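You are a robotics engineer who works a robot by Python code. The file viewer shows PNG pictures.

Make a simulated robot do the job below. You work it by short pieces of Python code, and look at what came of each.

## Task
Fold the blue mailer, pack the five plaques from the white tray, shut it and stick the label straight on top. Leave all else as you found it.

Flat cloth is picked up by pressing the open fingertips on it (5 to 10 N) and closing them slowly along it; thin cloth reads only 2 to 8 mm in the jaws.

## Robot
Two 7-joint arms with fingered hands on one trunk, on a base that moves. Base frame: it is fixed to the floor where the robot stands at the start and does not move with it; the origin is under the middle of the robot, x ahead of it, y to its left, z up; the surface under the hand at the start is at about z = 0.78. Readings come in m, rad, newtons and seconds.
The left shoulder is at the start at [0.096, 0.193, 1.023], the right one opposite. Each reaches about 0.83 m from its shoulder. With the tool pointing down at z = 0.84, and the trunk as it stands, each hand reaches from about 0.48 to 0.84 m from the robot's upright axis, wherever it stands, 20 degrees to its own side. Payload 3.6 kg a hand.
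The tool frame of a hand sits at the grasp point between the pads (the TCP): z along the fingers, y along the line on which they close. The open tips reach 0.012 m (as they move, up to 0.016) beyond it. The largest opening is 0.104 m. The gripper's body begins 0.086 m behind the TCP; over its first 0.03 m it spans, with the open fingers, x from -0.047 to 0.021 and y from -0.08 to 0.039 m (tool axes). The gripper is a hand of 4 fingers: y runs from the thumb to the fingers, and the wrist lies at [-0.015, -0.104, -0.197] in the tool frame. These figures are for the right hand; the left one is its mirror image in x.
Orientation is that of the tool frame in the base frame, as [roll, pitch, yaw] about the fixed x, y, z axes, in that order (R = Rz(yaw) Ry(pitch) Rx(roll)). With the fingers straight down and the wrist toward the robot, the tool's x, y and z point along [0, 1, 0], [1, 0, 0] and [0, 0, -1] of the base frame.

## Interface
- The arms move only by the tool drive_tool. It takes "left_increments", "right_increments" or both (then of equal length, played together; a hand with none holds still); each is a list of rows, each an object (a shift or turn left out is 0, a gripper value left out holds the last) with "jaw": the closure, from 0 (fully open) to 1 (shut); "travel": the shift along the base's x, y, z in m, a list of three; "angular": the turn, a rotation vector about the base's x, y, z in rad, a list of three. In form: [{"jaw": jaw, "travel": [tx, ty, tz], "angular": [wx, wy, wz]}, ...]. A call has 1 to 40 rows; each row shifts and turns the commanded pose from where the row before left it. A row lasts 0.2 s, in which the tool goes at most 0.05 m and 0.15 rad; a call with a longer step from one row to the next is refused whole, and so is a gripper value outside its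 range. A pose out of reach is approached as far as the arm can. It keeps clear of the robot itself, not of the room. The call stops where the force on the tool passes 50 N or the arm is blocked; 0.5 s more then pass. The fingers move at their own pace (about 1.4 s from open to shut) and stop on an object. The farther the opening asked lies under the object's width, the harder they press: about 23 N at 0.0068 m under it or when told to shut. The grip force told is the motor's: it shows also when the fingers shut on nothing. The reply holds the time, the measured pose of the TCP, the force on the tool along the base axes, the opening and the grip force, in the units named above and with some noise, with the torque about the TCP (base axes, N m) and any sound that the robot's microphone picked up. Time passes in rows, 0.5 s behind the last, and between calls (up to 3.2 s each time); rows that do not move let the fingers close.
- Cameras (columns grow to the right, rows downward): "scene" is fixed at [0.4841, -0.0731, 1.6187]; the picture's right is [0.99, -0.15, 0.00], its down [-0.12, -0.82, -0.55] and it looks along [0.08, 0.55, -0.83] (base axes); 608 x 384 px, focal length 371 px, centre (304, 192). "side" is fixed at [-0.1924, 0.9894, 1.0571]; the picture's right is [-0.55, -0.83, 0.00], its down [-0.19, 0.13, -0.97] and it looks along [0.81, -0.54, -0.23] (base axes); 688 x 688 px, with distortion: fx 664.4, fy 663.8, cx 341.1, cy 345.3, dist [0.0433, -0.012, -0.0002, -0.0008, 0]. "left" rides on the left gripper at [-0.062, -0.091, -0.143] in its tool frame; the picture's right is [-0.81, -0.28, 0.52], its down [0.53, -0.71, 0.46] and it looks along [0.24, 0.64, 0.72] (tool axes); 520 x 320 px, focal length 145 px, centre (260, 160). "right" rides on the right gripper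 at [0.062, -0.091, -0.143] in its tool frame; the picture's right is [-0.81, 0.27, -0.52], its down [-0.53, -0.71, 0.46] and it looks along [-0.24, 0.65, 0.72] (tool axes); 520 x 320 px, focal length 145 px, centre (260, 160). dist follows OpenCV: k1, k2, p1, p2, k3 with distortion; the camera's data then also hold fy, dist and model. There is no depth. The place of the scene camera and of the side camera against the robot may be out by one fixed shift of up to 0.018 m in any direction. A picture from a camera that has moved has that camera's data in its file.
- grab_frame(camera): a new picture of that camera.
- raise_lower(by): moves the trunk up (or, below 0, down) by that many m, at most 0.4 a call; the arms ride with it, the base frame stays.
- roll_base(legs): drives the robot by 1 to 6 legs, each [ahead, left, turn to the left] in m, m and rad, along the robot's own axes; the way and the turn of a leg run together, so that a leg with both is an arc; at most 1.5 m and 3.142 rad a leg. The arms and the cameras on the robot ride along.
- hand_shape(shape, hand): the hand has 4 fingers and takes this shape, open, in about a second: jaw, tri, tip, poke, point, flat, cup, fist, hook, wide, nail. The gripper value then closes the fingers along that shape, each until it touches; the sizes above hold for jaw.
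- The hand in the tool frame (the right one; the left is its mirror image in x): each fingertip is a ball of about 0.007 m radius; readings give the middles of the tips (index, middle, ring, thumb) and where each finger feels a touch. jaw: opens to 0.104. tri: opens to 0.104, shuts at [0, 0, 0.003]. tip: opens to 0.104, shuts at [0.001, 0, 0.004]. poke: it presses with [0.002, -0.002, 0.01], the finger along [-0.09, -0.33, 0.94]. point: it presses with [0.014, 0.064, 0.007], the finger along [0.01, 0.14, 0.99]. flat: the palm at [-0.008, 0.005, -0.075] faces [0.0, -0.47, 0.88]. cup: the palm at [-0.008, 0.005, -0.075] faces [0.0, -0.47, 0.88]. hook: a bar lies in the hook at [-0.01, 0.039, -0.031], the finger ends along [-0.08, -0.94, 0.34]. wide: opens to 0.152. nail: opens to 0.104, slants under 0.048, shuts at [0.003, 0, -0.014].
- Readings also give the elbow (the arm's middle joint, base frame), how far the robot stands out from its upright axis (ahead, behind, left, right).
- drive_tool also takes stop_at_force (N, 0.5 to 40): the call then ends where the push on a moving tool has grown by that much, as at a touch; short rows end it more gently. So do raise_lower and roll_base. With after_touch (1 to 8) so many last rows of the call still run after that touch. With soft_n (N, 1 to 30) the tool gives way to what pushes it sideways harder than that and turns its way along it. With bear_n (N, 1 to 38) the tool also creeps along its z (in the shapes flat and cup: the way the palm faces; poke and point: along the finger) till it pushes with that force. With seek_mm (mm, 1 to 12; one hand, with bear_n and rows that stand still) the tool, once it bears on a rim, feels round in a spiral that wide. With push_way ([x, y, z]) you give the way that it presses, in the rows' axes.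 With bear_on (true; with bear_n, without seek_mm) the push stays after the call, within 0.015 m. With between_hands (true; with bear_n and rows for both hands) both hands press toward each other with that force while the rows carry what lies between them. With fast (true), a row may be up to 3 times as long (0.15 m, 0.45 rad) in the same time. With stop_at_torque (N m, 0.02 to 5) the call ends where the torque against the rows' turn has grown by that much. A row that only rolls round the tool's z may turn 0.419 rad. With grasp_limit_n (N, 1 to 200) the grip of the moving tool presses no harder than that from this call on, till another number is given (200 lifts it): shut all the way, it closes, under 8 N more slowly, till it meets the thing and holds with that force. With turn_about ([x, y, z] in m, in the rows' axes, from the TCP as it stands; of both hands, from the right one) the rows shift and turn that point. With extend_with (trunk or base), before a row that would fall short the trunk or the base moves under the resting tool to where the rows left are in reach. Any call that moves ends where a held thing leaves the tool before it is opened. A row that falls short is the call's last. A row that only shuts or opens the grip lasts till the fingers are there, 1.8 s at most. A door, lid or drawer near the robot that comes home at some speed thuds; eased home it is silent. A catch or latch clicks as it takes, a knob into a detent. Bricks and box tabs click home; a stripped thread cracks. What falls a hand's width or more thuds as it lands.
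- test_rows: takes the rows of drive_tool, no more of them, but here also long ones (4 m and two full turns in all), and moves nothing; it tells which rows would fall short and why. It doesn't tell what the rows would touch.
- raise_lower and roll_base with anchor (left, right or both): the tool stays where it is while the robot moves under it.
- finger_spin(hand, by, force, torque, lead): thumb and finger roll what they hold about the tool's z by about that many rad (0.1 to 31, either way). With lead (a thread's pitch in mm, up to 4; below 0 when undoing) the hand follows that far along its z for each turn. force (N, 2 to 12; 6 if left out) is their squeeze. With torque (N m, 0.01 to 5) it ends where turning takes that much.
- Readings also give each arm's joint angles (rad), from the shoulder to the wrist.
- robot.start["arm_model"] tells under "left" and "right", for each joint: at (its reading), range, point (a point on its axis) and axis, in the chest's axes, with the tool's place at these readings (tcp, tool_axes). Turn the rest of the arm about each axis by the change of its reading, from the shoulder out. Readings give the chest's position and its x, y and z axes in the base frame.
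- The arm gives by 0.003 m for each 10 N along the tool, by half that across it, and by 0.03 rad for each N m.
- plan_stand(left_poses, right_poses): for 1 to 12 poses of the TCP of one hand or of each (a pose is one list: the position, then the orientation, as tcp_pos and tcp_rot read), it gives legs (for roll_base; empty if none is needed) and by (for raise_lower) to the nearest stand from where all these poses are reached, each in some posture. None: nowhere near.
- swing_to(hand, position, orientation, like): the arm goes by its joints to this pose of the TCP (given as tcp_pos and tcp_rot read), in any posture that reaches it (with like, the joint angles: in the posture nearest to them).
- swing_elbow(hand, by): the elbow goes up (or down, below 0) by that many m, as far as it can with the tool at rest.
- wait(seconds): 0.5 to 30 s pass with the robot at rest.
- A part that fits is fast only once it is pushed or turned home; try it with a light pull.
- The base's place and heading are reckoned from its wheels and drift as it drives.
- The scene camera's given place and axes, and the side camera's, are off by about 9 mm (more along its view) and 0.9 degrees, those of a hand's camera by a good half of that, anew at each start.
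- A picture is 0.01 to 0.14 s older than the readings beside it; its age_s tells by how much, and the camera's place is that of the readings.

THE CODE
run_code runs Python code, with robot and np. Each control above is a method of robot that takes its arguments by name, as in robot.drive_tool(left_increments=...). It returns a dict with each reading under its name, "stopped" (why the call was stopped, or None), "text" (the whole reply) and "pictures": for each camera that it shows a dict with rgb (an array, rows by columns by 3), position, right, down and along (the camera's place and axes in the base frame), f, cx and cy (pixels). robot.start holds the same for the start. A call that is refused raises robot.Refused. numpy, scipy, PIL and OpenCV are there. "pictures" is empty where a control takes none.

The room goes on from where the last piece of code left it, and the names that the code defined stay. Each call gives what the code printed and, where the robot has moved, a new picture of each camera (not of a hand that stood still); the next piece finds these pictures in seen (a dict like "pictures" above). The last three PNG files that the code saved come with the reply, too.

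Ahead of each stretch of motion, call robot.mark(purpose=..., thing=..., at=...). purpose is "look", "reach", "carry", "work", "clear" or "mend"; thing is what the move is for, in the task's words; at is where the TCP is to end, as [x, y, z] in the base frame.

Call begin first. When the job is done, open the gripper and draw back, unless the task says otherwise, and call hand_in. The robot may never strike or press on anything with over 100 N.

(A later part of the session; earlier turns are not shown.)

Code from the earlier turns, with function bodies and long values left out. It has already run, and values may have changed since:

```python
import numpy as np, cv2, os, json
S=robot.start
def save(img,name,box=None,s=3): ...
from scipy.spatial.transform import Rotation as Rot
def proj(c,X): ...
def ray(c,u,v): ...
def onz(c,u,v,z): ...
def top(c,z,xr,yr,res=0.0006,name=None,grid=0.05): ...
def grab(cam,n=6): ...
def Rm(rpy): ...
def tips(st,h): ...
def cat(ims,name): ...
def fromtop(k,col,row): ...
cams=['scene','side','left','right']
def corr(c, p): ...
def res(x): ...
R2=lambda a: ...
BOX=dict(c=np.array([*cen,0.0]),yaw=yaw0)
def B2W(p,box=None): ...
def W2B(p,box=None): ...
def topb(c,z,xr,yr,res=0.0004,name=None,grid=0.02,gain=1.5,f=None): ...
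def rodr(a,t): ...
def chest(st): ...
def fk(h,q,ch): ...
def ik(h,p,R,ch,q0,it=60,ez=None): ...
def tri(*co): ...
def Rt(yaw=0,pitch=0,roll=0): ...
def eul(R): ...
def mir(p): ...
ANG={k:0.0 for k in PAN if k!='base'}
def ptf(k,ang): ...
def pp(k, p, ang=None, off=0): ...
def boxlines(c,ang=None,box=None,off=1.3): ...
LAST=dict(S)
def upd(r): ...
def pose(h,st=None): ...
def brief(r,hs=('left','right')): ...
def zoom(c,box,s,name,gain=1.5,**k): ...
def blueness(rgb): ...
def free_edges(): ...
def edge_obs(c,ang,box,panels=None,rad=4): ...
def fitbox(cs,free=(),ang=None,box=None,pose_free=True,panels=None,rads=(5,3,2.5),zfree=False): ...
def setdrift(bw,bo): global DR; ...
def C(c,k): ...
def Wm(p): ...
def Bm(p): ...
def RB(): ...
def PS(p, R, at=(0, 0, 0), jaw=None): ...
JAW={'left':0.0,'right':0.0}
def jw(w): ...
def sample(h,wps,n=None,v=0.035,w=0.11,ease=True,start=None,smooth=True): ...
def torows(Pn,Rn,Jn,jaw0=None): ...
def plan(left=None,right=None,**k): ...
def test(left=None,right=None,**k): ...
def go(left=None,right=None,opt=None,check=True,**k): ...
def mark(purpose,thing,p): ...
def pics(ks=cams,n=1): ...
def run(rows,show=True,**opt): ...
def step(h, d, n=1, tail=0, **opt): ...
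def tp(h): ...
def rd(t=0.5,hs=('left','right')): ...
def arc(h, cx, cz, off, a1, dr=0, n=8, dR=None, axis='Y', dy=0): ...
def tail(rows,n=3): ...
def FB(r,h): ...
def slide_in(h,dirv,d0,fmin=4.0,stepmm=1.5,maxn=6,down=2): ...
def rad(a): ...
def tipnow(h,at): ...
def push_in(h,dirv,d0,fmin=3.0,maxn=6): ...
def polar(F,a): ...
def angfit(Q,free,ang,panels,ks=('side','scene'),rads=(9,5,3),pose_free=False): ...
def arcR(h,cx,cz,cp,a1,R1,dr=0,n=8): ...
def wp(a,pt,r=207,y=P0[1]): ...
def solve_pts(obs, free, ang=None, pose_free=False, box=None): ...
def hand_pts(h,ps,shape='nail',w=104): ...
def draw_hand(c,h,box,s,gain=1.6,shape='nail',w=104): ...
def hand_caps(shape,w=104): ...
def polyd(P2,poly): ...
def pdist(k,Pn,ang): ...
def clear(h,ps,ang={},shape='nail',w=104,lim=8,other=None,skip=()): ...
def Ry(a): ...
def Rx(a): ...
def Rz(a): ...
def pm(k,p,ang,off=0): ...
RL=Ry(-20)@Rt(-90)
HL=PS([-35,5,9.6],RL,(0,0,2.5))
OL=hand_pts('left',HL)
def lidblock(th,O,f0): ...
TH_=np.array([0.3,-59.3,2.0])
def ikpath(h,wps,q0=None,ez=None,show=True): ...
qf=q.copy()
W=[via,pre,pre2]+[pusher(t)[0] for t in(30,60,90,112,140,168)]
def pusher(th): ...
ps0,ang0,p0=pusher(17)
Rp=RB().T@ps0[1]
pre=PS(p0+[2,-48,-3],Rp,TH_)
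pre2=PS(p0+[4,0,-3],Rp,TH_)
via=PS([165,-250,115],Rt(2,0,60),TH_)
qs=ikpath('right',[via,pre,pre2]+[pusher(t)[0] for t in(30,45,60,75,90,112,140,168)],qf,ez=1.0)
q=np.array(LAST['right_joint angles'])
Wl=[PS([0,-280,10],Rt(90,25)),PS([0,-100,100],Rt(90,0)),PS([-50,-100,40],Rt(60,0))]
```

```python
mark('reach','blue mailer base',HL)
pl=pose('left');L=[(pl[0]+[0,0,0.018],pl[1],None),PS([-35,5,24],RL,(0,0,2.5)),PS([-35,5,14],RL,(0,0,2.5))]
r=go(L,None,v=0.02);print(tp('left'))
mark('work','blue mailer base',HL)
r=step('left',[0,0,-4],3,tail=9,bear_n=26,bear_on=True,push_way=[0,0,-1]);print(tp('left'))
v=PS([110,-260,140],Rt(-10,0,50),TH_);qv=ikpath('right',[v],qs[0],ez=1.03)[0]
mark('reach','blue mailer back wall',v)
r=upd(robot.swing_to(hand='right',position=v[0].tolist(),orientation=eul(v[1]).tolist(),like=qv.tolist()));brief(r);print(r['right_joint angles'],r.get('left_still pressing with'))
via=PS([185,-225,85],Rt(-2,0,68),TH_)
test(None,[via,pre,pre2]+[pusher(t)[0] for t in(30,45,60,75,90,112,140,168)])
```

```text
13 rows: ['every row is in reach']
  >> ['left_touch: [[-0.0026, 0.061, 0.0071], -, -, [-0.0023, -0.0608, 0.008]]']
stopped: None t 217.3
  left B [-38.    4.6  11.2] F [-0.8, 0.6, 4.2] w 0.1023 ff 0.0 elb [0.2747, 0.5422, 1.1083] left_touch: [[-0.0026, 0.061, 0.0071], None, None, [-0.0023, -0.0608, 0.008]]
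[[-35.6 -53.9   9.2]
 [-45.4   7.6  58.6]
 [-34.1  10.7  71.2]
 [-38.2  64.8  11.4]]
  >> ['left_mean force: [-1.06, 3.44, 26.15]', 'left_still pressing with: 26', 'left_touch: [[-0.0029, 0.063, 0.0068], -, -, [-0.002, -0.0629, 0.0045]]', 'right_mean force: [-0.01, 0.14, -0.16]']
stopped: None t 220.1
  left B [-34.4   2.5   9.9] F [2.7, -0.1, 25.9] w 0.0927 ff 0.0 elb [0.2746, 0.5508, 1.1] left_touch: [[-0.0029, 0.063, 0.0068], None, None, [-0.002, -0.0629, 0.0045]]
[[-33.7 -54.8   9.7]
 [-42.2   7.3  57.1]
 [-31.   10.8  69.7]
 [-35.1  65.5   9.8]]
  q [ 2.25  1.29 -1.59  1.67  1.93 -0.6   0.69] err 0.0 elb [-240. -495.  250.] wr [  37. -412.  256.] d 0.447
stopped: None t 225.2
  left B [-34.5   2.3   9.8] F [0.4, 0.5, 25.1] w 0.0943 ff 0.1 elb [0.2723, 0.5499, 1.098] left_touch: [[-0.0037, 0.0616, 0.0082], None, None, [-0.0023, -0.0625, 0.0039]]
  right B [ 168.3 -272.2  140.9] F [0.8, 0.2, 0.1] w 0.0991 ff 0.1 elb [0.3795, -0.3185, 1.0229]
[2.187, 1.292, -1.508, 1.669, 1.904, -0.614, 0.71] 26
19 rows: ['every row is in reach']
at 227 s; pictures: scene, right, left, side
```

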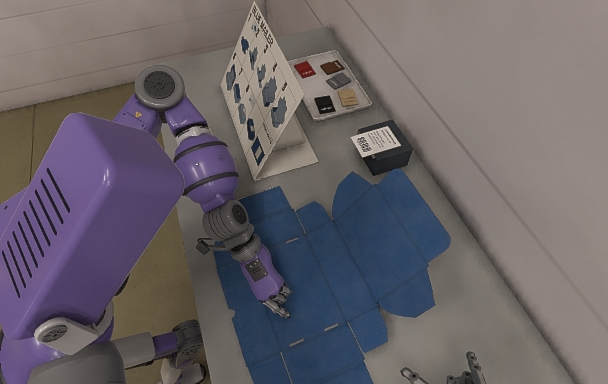

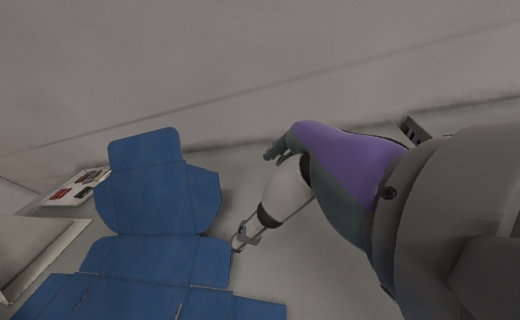

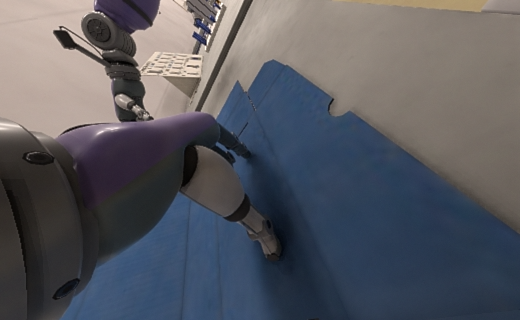

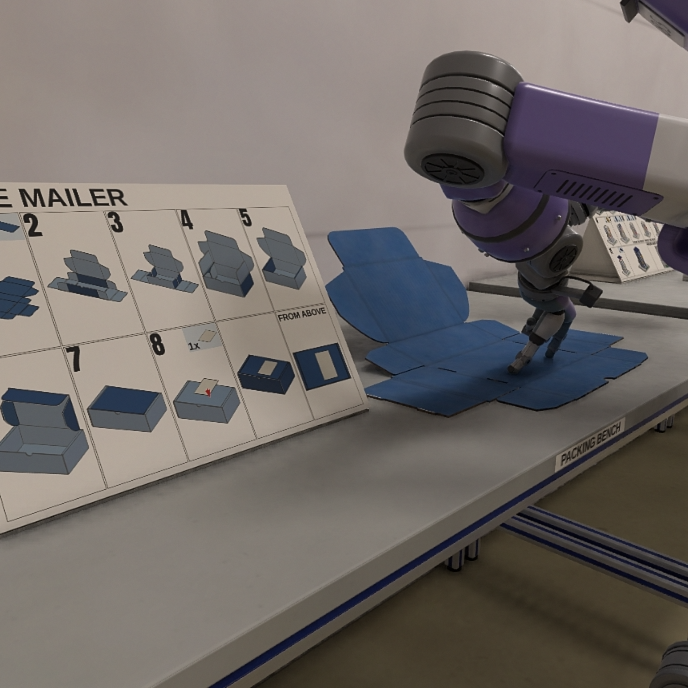

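```python
a,b=fitbox([C(seen[k],k) for k in('scene','side','right')],free=('B','lid'));BOX.update(b)
fitbox([C(seen['right'],'right')])
ps0,ang0,p0=pusher(17);Rp=RB().T@ps0[1]
pre=PS(p0+[6,-48,-5],Rp,TH_);pre2=PS(p0+[7,0,-6],Rp,TH_);via=PS([190,-225,80],Rt(-2,0,68),TH_)
mark('reach','blue mailer back wall',pre2)
r=go(None,[via,pre,pre2],v=0.025);print(tp('right')[3])
mark('work','blue mailer back wall',pusher(80)[0])
r=run(tail(plan(None,[pusher(t)[0] for t in(24,33,42,52,62,70,80)],v=0.013)));print(FB(r,'right'),FB(r,'left'),tp('right')[3])
Q=pics(cams,1)
a,b=angfit(Q,('B','lid'),dict(B=80,lid=38),('eBL','wL','tuck','eBR'))
cat([zoom(Q['side'],(330,130,600,390),3,None,1.8,lines=boxlines(Q['side'],a)),zoom(Q['scene'],(220,150,420,384),4,None,1.8,lines=boxlines(Q['scene'],a))],'a.png')
```

```text
fit n [194, 206, 132] rms 0.73 dxy,yaw,z [0.52 0.22 0.12 0.  ] {'B': np.float64(18.4), 'lid': np.float64(29.8)}
fit n [138] rms 1.07 dxy,yaw,z [0.31 4.46 0.05 0.  ] {}
10 rows: ['every row is in reach']
  >> ['left_still pressing with: 26', 'left_touch: [[-0.0027, 0.0613, 0.0081], -, -, [-0.0019, -0.064, 0.0031]]']
stopped: None t 230.6
  right B [ 267.3 -150.8   56.3] F [-0.2, 0.0, -0.2] w 0.0991 ff 0.1 elb [0.4694, -0.1642, 0.9154]
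[ 207.  -152.    56.2]
  >> ['left_mean force: [1.18, 1.84, 25.89]', 'left_still pressing with: 26', 'left_touch: [[-0.0024, 0.0616, 0.0077], -, -, [-0.0014, -0.0645, 0.0048]]', 'right_mean force: [6.78, -2.35, 5.01]', 'right_touch: [-, -, -, [-0.0051, -0.0729, -0.0013]]']
stopped: None t 236.6
  right B [143.2 -77.3 104.5] F [6.0, -2.4, 5.4] w 0.1018 ff 0.1 elb [0.4588, -0.2134, 0.9496] right_touch: [None, None, None, [-0.0051, -0.0729, -0.0013]]
[ 5.98169309 -3.9636155   5.01      ] [ 1.60084788  1.4883837  25.89      ] [  84.3 -105.7  104.6]
fit n [52, 45] rms 0.69 dxy,yaw,z [ 0.  0. -0.  0.] {'B': np.float64(59.6), 'lid': np.float64(84.9)}
at 238 s; pictures: scene, right, side, a.png
```

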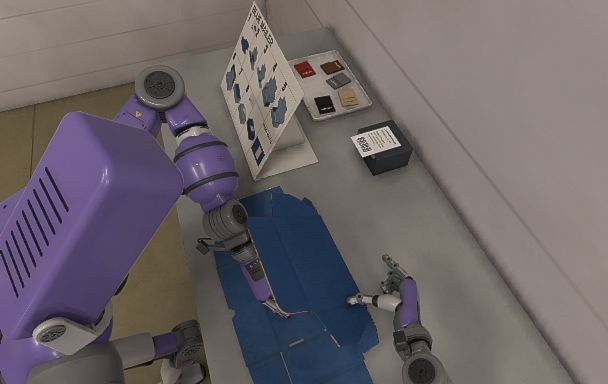

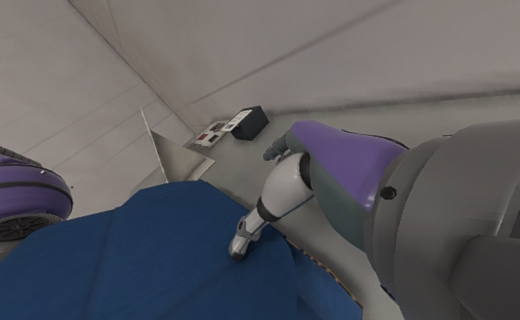

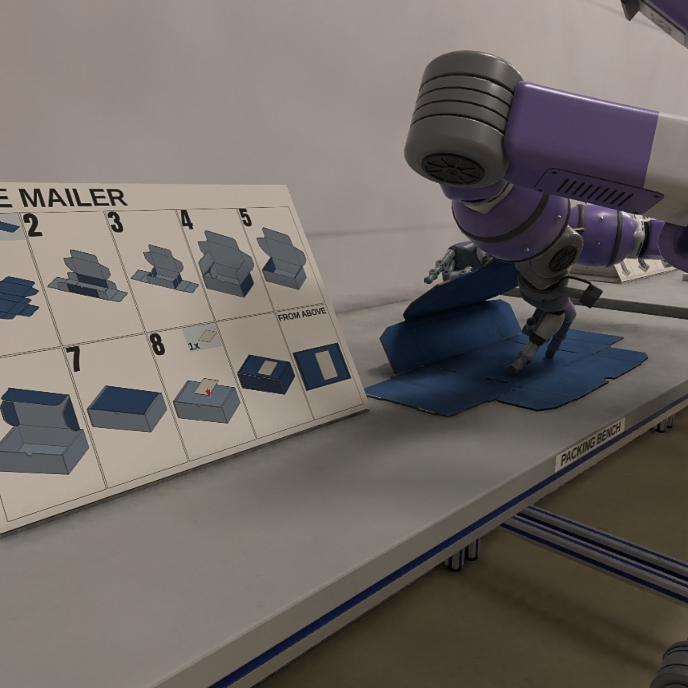

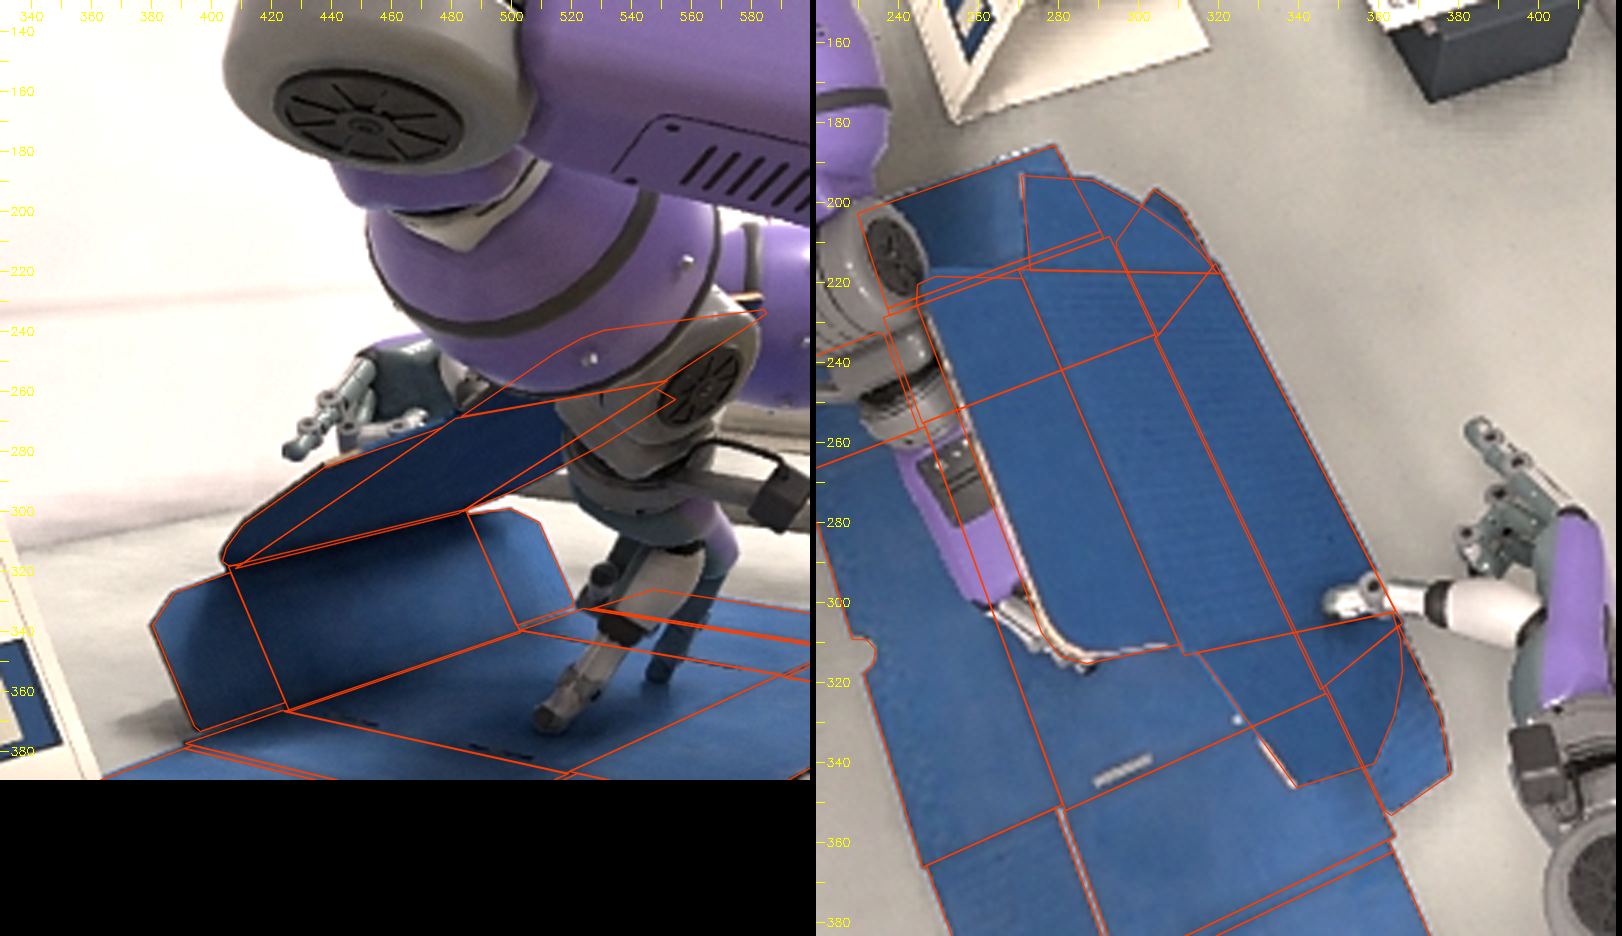

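```python
Rq=Rt(14,0,64)
W=[PS([112,-106,112],Rt(22,0,63),TH_),PS([150,-106,98],Rt(17,0,64),TH_),PS([176,-105,62],Rt(12,0,64),TH_),PS([174,-104,34],Rt(12,0,64),TH_)]
for w in W:print(clear('right',w,dict(B=27,lid=40),lim=6))
mark('mend','blue mailer back wall',W[-1])
r=go(None,W,v=0.016);print(FB(r,'right'),tp('right')[3])
Q=pics(cams,1)
a,b=fitbox([Q[k] for k in('side','scene')],free=('B','lid'),ang=dict(B=27,lid=40),rads=(9,5,3));
a,b=fitbox([Q[k] for k in('side','scene')],free=('B','lid','wR','wL','tuck'),ang=a,box=b)
cat([zoom(Q['side'],(330,130,600,390),3,None,1.8,lines=boxlines(Q['side'],a,b)),zoom(Q['scene'],(220,150,420,384),4,None,1.8,lines=boxlines(Q['scene'],a,b))],'a.png')
```

```text
['mid-lid -1', 'palm-wR -8', 'flange-wR 3', 'ring-wR -3', 'mid-wR -7']
['flange-wR -0', 'th-wR -15']
[]
[]
11 rows: ['every row is in reach']
  >> ['left_still pressing with: 26', 'left_touch: [[-0.0035, 0.0618, 0.0079], -, -, [-0.0013, -0.0641, 0.0039]]']
stopped: None t 241.3
  right B [230.  -89.8  29.8] F [-0.2, 0.1, -0.3] w 0.1023 ff 0.0 elb [0.4689, -0.1611, 0.9146]
[-0.1688151   0.14663376 -0.3       ] [171.2 -99.7  28.8]
fit n [196, 170] rms 0.68 dxy,yaw,z [-0.85  1.08 -0.22  0.  ] {'B': np.float64(27.1), 'lid': np.float64(41.9)}
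fit n [194, 173] rms 0.66 dxy,yaw,z [ 0.09 -0.05  0.05  0.  ] {'B': np.float64(27.0), 'lid': np.float64(41.6), 'wR': np.float64(2.5), 'wL': np.float64(0.7), 'tuck': np.float64(1.9)}
at 243 s; pictures: scene, right, side, a.png
```

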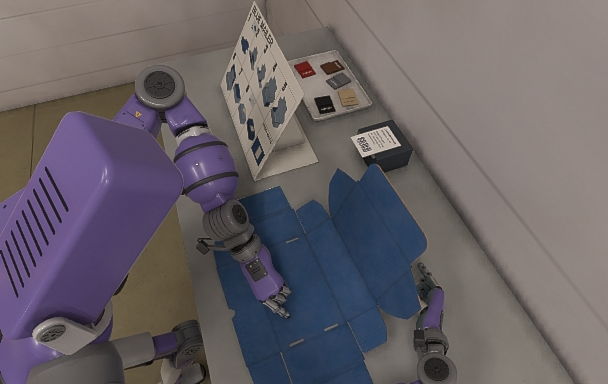

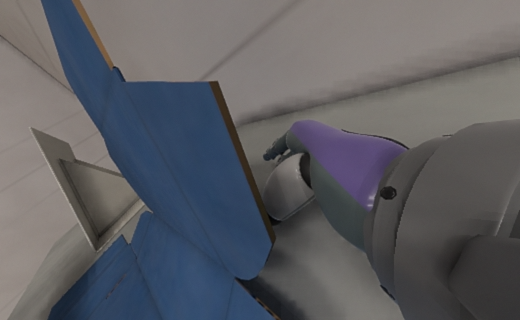

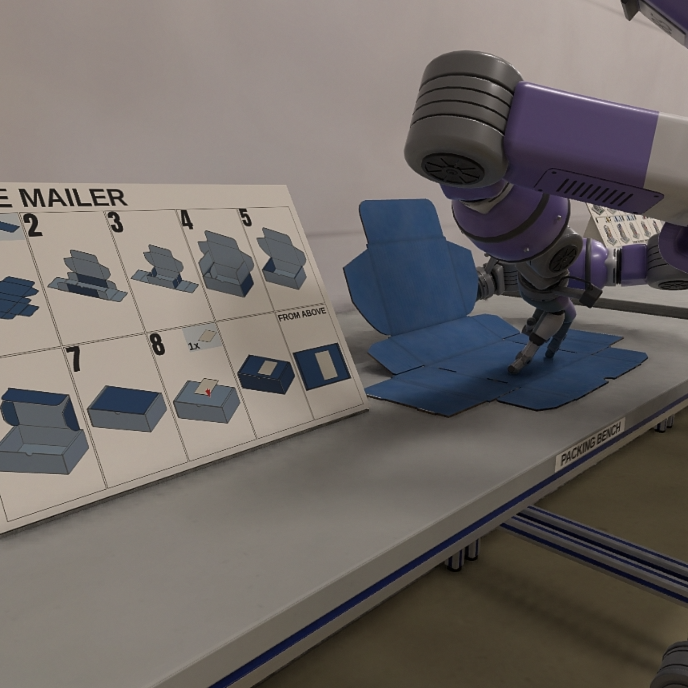

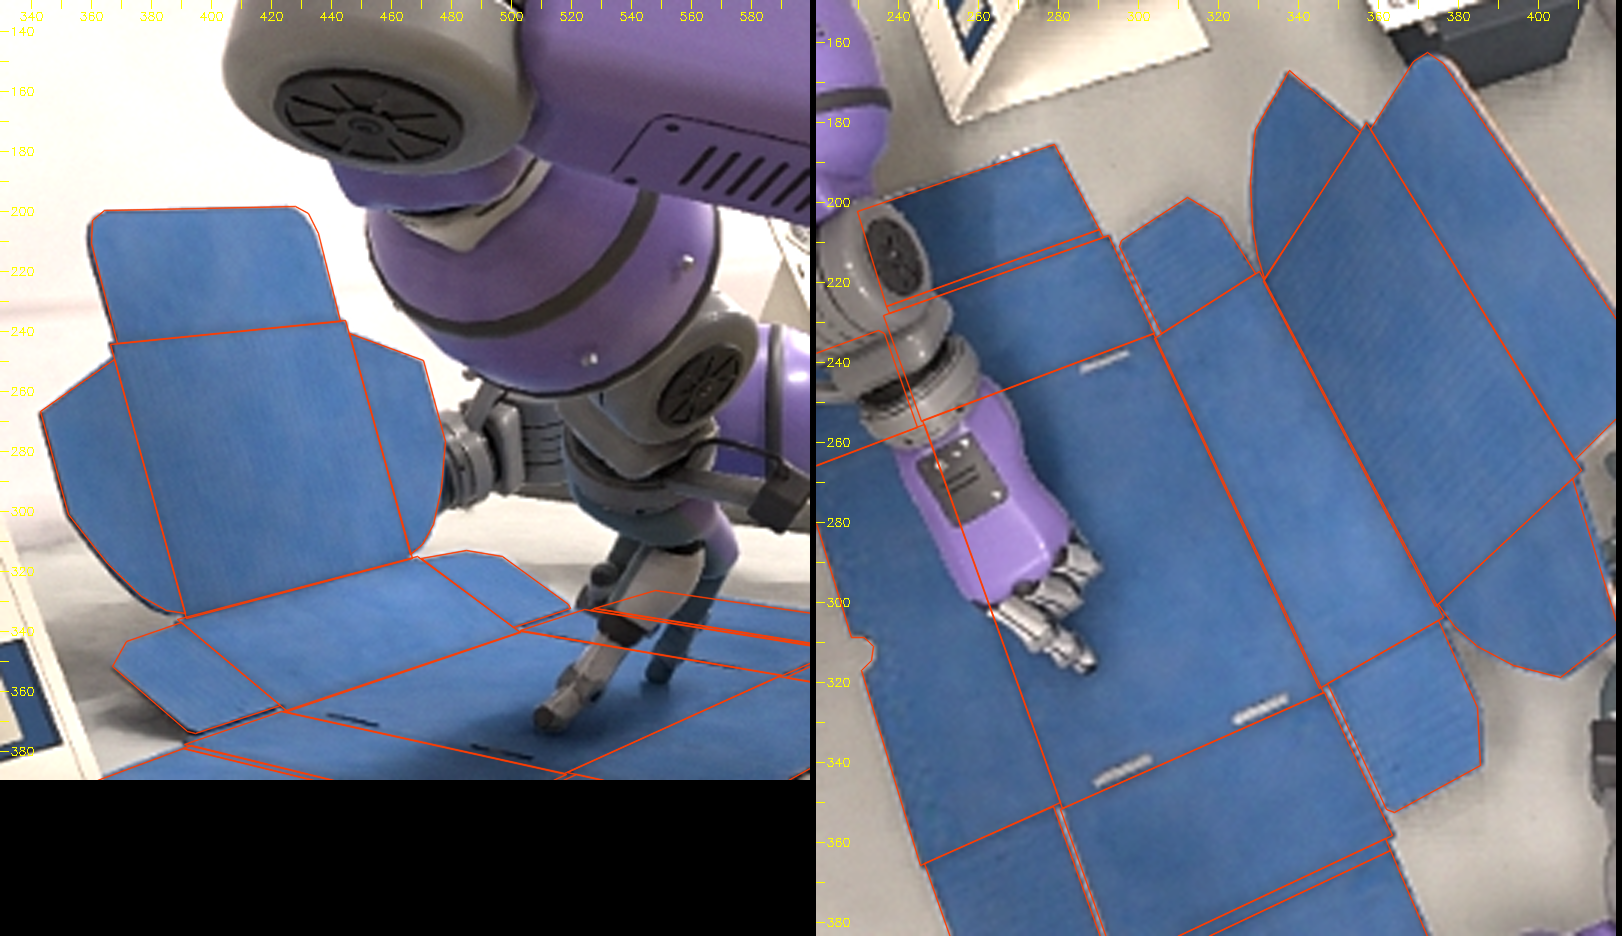

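```python
BOX.update(b);ANG.update(B=27,lid=41.7)
OL=hand_pts('left',pose('left'))
def pusher(th,r=66):
    f=lidblock(th,OL,42);ang=dict(B=th,lid=f)
    p=pm('B',[76+r,np.interp(th,[27,100],[-98,-92])],ang,-10)
    R=Rt(np.interp(th,[27,45,75,110,170],[18,22,24,24,20]),0,np.interp(th,[27,60,90,130,170],[63,63,60,50,32]))
    return PS(p,R,TH_),ang,p
for th in(27,35,45,60,75,90,105,120,135):
    ps,ang,p=pusher(th);print(th,ang,p.round(),clear('right',ps,ang,other=OL,lim=7))
W=[PS([152,-99,24],Rt(16,0,63),TH_)]+[pusher(t)[0] for t in(30,37,45,55,65,75,85,95)]
mark('work','blue mailer back wall',W[-1])
if test(None,W):
    r=run(tail(plan(None,W,v=0.011)));print(FB(r,'right'),FB(r,'left'),tp('right')[3])
    Q=pics(cams,1)
    a,b=angfit(Q,('B','lid'),dict(B=95,lid=38),('eBL','wL','tuck','eBR'))
    cat([zoom(Q['side'],(330,130,600,390),3,None,1.8,lines=boxlines(Q['side'],a)),zoom(Q['scene'],(200,150,400,384),4,None,1.8,lines=boxlines(Q['scene'],a))],'a.png')
```

```text
27 {'B': 27, 'lid': 42} [139. -98.  22.] ['th-B -5', 'th-lid -1', 'th-eBR -3', 'th-wR -3', 'ring-table 4']
35 {'B': 35, 'lid': 42} [136. -97.  31.] ['th-B -2', 'th-lid -0', 'th-eBR -1', 'th-wR 1']
45 {'B': 45, 'lid': 42} [130. -97.  41.] ['th-B 1', 'th-lid 2', 'th-eBR 2', 'th-wR 4']
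60 {'B': 60, 'lid': 42} [118. -95.  53.] ['th-B 1', 'th-lid 5', 'th-eBR 6']
75 {'B': 75, 'lid': 42} [103. -94.  62.] ['th-B 1', 'th-lid 7']
90 {'B': 90, 'lid': 42} [ 86. -93.  67.] ['th-B 1']
105 {'B': 105, 'lid': np.float64(21.0)} [ 69. -92.  68.] ['th-B 1']
120 {'B': 120, 'lid': np.float64(0.0)} [ 52. -92.  63.] ['th-B 1']
135 {'B': 135, 'lid': np.float64(-22.0)} [ 36. -92.  55.] ['th-B 1']
5 rows: ['every row is in reach']
  >> ['left_mean force: [0.43, 0.19, 25.46]', 'left_still pressing with: 26', 'left_touch: [[-0.0029, 0.0623, 0.0079], -, -, [-0.0018, -0.0637, 0.0035]]', 'right_mean force: [3.64, 2.19, -0.69]', 'right_touch: [-, -, -, [0.0073, -0.0677, 0.006]]']
stopped: None t 246.8
  right B [134.4 -71.1  73.9] F [3.6, 1.8, -0.2] w 0.1 ff 0.0 elb [0.4558, -0.2159, 0.9428] right_touch: [None, None, None, [0.0073, -0.0677, 0.006]]
[ 4.06691983  1.22713612 -0.69      ] [ 0.46352843  0.07836704 25.46      ] [ 78.6 -92.1  76.6]
fit n [36, 38] rms 0.85 dxy,yaw,z [ 0. -0.  0. -0.] {'B': np.float64(99.2), 'lid': np.float64(33.3)}
at 248 s; pictures: scene, right, side, a.png
```

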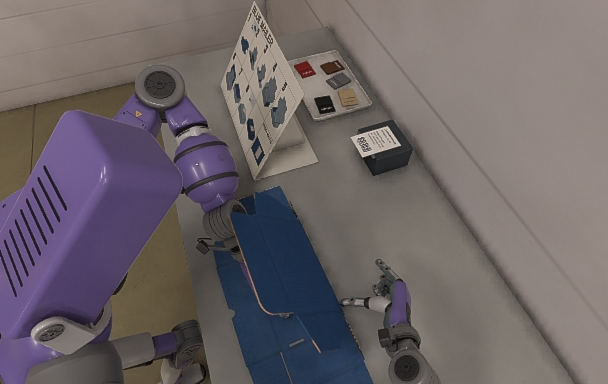

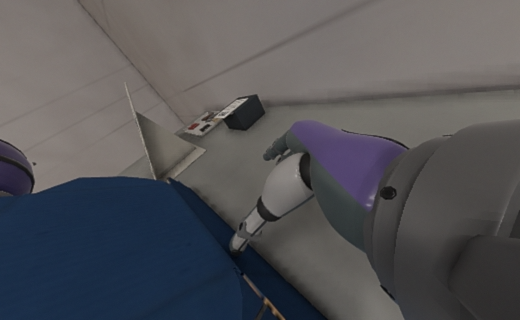

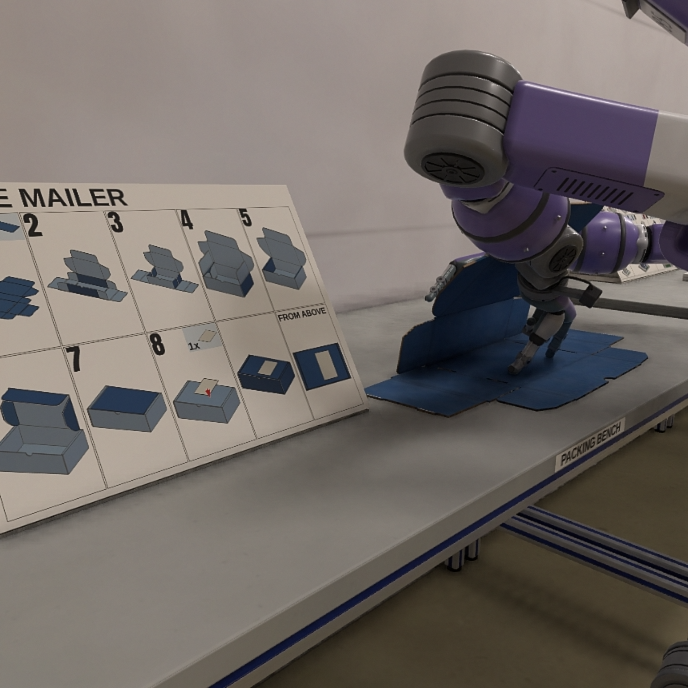

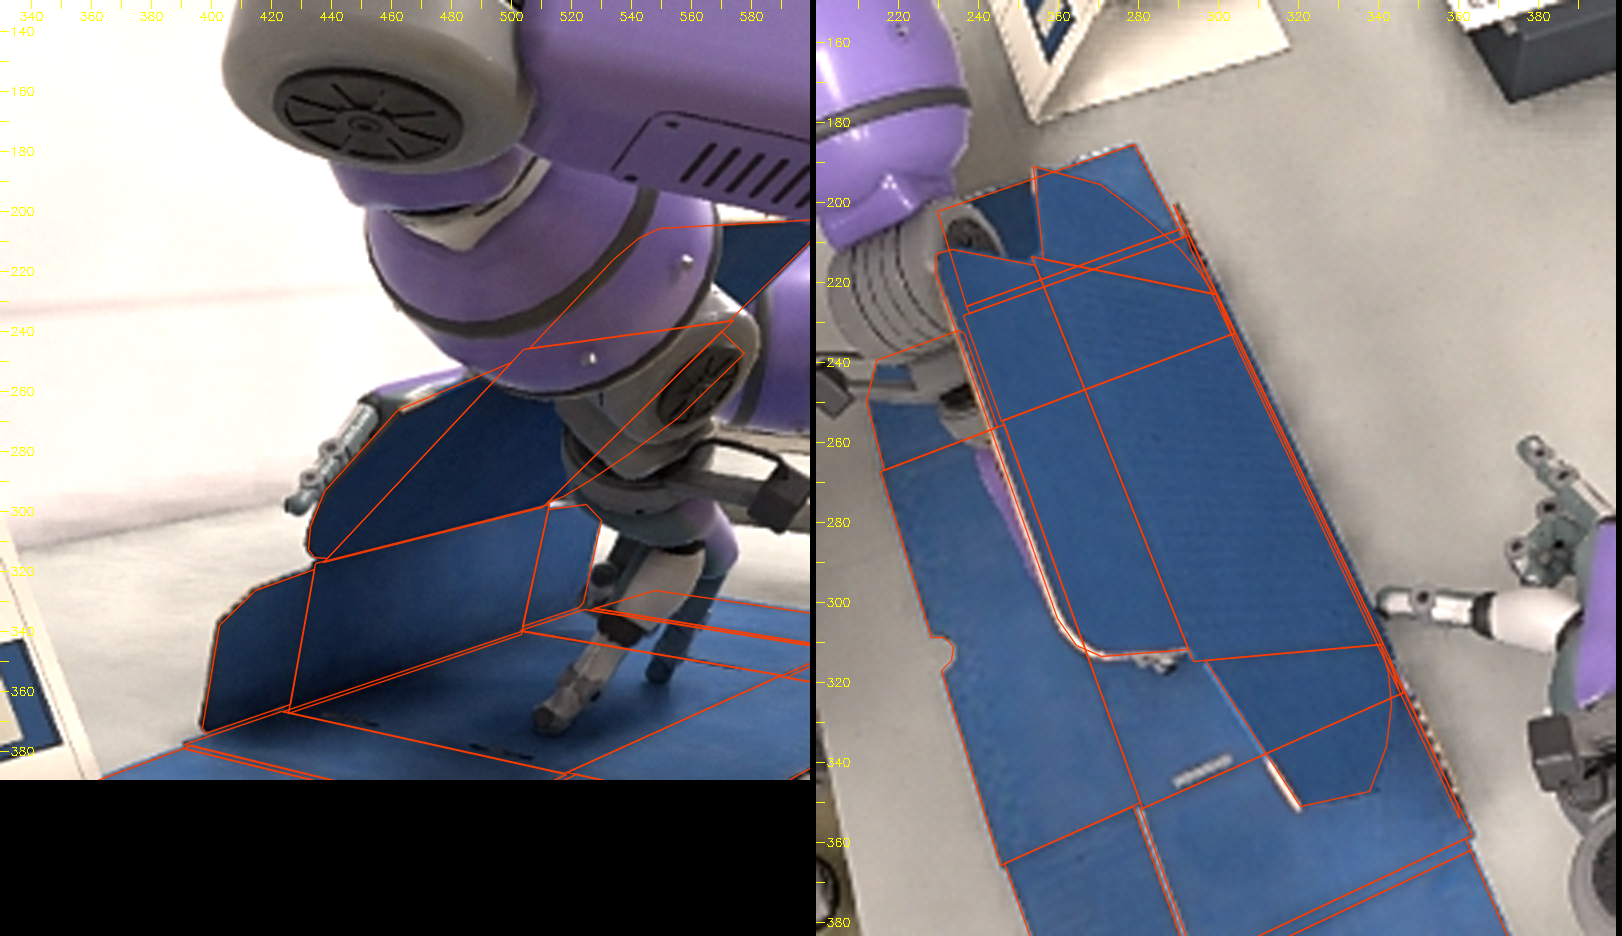

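```python
CMD={}
def resync(h,r=None):
    r=r or LAST;p,R=pose(h);F=np.array(r.get(h+'_mean force',r[h+'_force']))
    if np.linalg.norm(F)<1.5:F=F*0
    z=R[:,2];CMD[h]=(p-(0.00015*F+0.00015*(F@z)*z),R)
for h in('left','right'):resync(h)
_sample=sample
def sample(h,wps,**k):
    k.setdefault('start',CMD[h]);return _sample(h,wps,**k)
def run(rows,show=True,**opt):
    n=len(next(iter(rows.values())));m=int(np.ceil(n/40));b=np.round(np.linspace(0,n,m+1)).astype(int)
    for i in range(m):
        part={k:v[b[i]:b[i+1]] for k,v in rows.items()}
        r=robot.drive_tool(**part,**opt)
        for k in [k for k in LAST if 'mean force' in k or 'touch' in k or 'still pressing' in k]:del LAST[k]
        upd(r)
        for k,v in part.items():
            h=k.split('_')[0];p,R=CMD[h]
            for q in v:
                if 'jaw' in q:JAW[h]=q['jaw']
                p=p+np.array(q.get('travel',[0,0,0]));R=Rot.from_rotvec(q.get('angular',[0,0,0])).as_matrix()@R
            CMD[h]=(p,R)
            if r['stopped'] or 'bear_n' in opt or 'soft_n' in opt:resync(h,r)
            e=np.linalg.norm(CMD[h][0]-pose(h)[0])
            if e>0.004:print('  !! %s off its command by'%h,(Bm(pose(h)[0])-Bm(CMD[h][0])).round(1))
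        extra=[l for l in r['text'].split('\n') if l.split(':')[0] not in S and not l.startswith('at ') and not any(s in l for s in('joints allow','mean force','_touch','still pressing'))]
        if extra:print('  >>',extra)
        if r['stopped']:break
    if show:
        print('t',r['time_s'],'stopped:',r['stopped'])
        for h in('left','right'):print('  ',h,Bm(pose(h)[0]).round(1),'F',FB(r,h).round(1),'w',r[h+'_gripper_width'],'ff',r[h+'_finger_force'],'elb',Bm(r[h+'_elbow']).round(),'touch',[i for i,t in enumerate(r.get(h+'_touch') or []) if t],'bear' if h+'_still pressing with' in r else '')
    return r
W=[pusher(104,72)[0]]+[pusher(t,67)[0] for t in(113,122,131,140)]
mark('work','blue mailer back wall',W[-1])
if test(None,W):
    r=run(tail(plan(None,W,v=0.009),5));print(tp('right')[3])
    Q=pics(cams,1)
    a,b=angfit(Q,('B','lid'),dict(B=140,lid=-25),('eBL','wL','tuck','eBR'))
    cat([zoom(Q['side'],(380,130,650,390),3,None,1.8,lines=boxlines(Q['side'],a)),zoom(Q['scene'],(200,150,400,384),4,None,1.8,lines=boxlines(Q['scene'],a))],'a.png')
```

```text
3 rows: ['every row is in reach']
  !! right off its command by [ 4.9 -0.6  1. ]
t 251.8 stopped: None
   left [-36.3  -1.2  10.3] F [ 0.6  0.3 25.9] w 0.094 ff 0.1 elb [-127.  369.  320.] touch [0, 3] bear
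   right [ 91.6 -71.9  54.2] F [ 8.1 -1.9  4.3] w 0.1 ff 0.0 elb [-163. -447.  198.] touch [3] 
[ 37.6 -92.9  53.9]
fit n [27, 21] rms 1.57 dxy,yaw,z [ 0.  0. -0.  0.] {'B': np.float64(135.7), 'lid': np.float64(-19.4)}
at 253 s; pictures: scene, right, side, a.png
```

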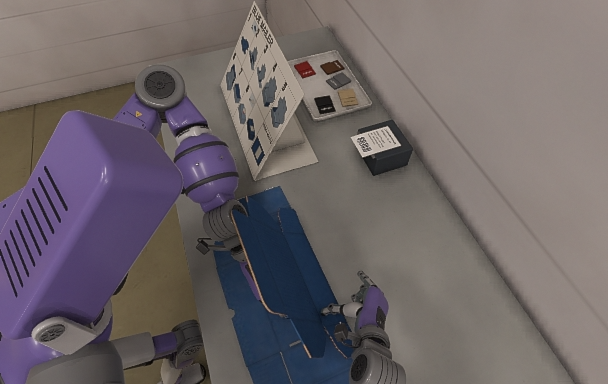

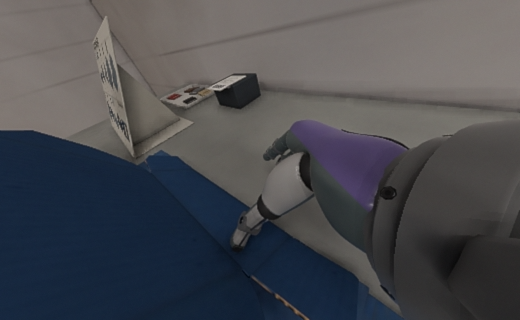

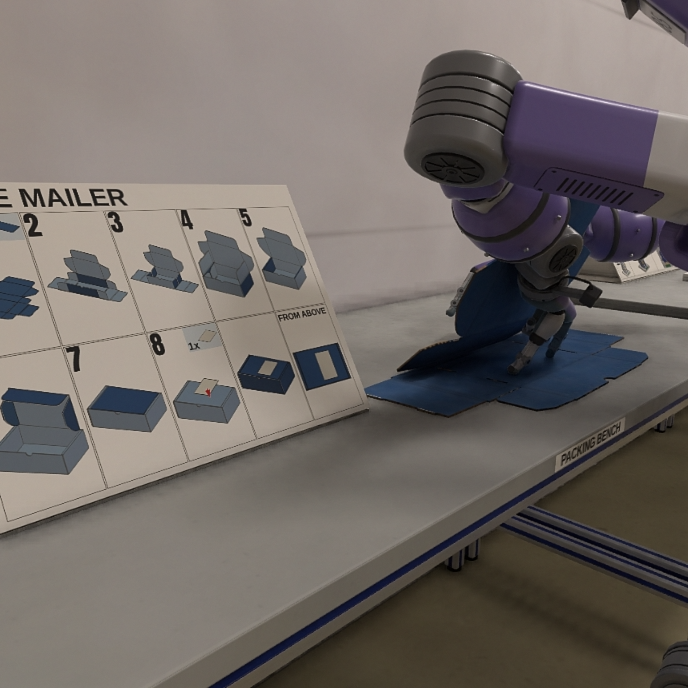

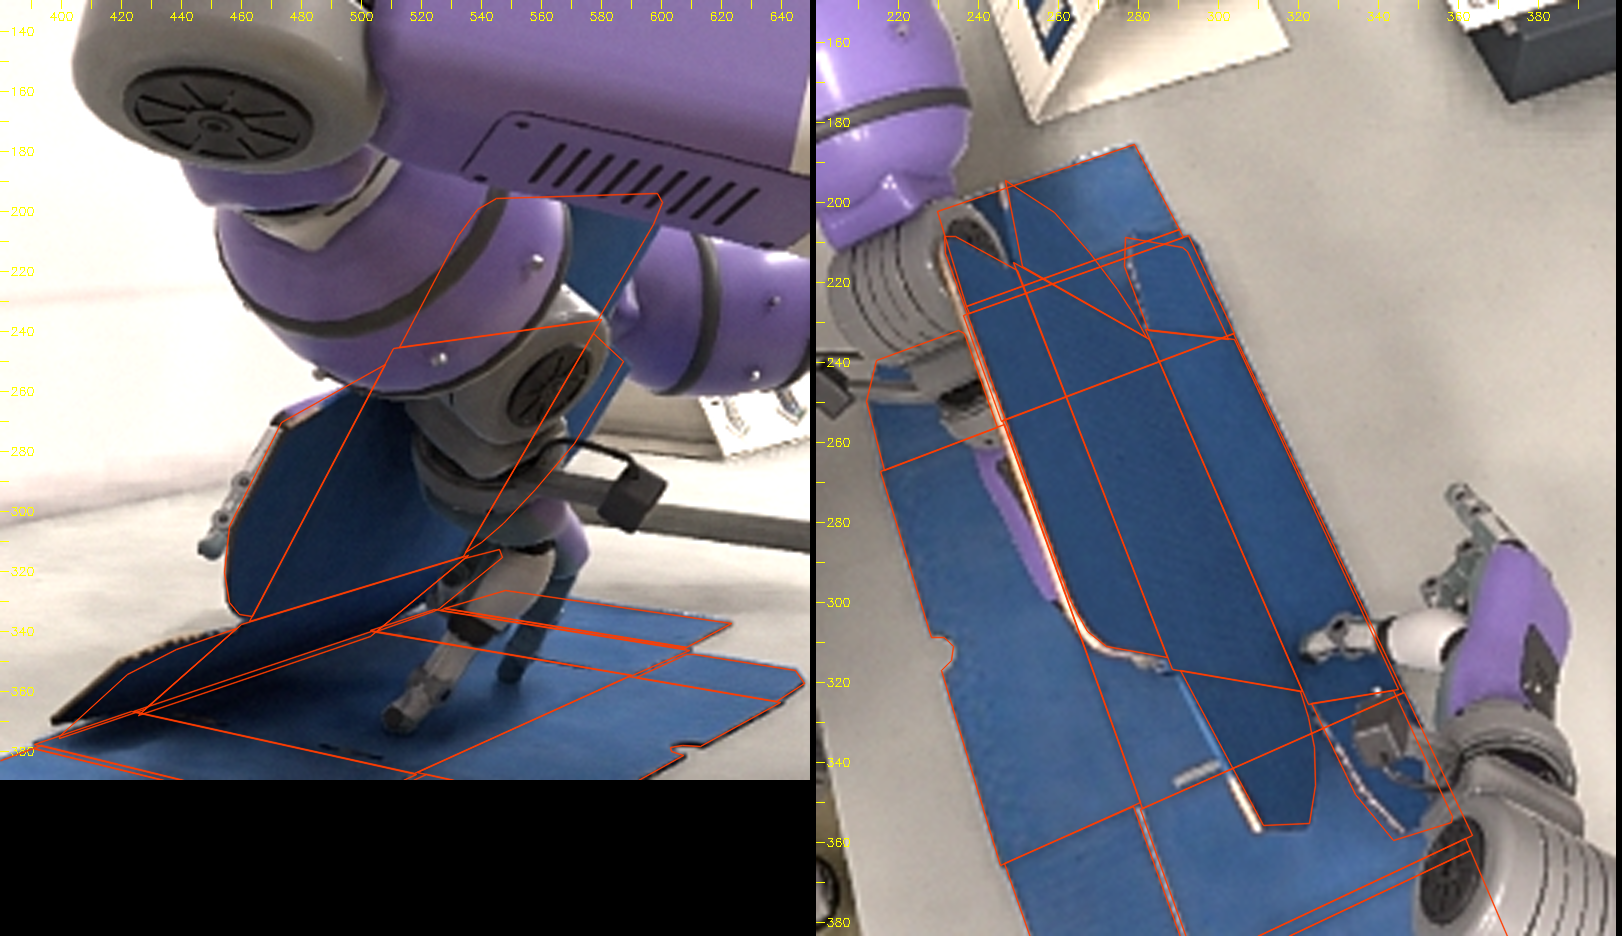

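```python
tl_=tp('left');mid=(tl_[0]+tl_[3])/2;print(mid)
def rolled(h,da,pt,axis='y'):
    p,R=CMD[h];Q_=RB()@Rot.from_euler(axis,da,degrees=True).as_matrix()@RB().T;c=Wm(pt);return (c+Q_@(p-c),Q_@R,None)
for da in(0,12,20,24,28):
    ps=rolled('left',da,mid);O=hand_pts('left',ps);f=lidblock(136,O,42);an=dict(B=136,lid=f)
    print(da,f,clear('left',ps,an,lim=5,skip=('base',)),clear('right',pose('right'),an,other=O,lim=8))
```

```text
[-36.45   2.2   10.  ]
0 -23.0 ['wrist-lid 2', 'wrist-tuck 2', 'th-table -8'] ['th-B 1']
12 -37.0 ['wrist-lid 1', 'wrist-tuck 2', 'wrist-wL 2', 'th-table -8'] ['th-B 1']
20 -48.0 ['wrist-lid 1', 'wrist-tuck 4', 'wrist-wL 3', 'th-table -8'] ['th-B 1']
24 -54.0 ['wrist-lid 1', 'wrist-wL 4', 'th-table -8'] ['th-B 1', 'wrist-wR 7']
28 -60.0 ['palm-lid 3', 'wrist-lid 1', 'wrist-wL 4', 'th-table -8'] ['th-B 1', 'flange-wR 3', 'wrist-wR 1']
at 253 s; pictures: none, as the robot has not moved
```

```python
def pivot_rows(h,da,pt,n,axis='y'):
    p,R=pose(h);c=Wm(pt);Ps=[];Rs=[]
    for s in np.linspace(0,1,n+1):
        Q_=RB()@Rot.from_euler(axis,da*s,degrees=True).as_matrix()@RB().T;Ps.append(c+Q_@(p-c));Rs.append(Q_@R)
    return {h+'_increments':torows(np.array(Ps),Rot.from_matrix(Rs),np.zeros(n+1))}
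rows=pivot_rows('left',22,mid-[0,0,5],10)
t=robot.test_rows(**rows)['text'].split('\n')[0];print(t)
if 'every' in t:
    mark('work','blue mailer lid',pose('left'))
    r=run(tail(rows,4),bear_n=24,bear_on=True,push_way=[0,0,-1])
    Q=pics(('side','scene'),1)
    a,b=angfit(Q,('B','lid'),dict(B=136,lid=-50),('eBL','wL','tuck','eBR','wR'))
    cat([zoom(Q['side'],(380,130,650,390),3,None,1.8,lines=boxlines(Q['side'],a)),zoom(Q['scene'],(200,150,400,384),4,None,1.8,lines=boxlines(Q['scene'],a))],'a.png')
    W=[pusher(t,67)[0] for t in(128,115,102,90,78)]+[PS([112,-100,60],Rt(24,0,62),TH_)]
    mark('clear','blue mailer back wall',W[-1])
    r=run(tail(plan(None,W,v=0.011),3))
    Q=pics(('side','scene'),1)
    a,b=fitbox([Q[k] for k in('side','scene')],free=('B','lid'),ang=dict(B=88,lid=-10),rads=(12,7,4,3))
    cat([zoom(Q['side'],(330,130,600,390),3,None,1.8,lines=boxlines(Q['side'],a,b)),zoom(Q['scene'],(200,130,400,384),4,None,1.8,lines=boxlines(Q['scene'],a,b))],'b.png')
```

```text
every row is in reach
  !! left off its command by [-0.   0.3  7.3]
t 258.8 stopped: None
   left [-32.6  -0.1   9.3] F [-1.   1.1 24.4] w 0.0951 ff 0.1 elb [-114.  354.  319.] touch [0, 3] bear
   right [ 90.7 -71.4  55.1] F [ 7.1 -1.2  4.5] w 0.1 ff 0.2 elb [-164. -444.  196.] touch [3] 
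fit n [48, 40] rms 1.09 dxy,yaw,z [ 0. -0. -0.  0.] {'B': np.float64(134.9), 'lid': np.float64(-44.6)}
t 262.3 stopped: None
   left [-34.1   0.2   9.7] F [-2.9  0.  22.6] w 0.0956 ff 0.0 elb [-114.  354.  319.] touch [0, 3] bear
   right [167.7 -77.3  58.1] F [ 0.2  0.1 -0.2] w 0.1003 ff 0.0 elb [-123. -389.  150.] touch [] 
fit n [101, 113] rms 1.04 dxy,yaw,z [-0.88 -1.37 -0.34  0.  ] {'B': np.float64(67.4), 'lid': np.float64(18.0)}
at 263 s; pictures: scene, right, left, side, a.png, b.png
```

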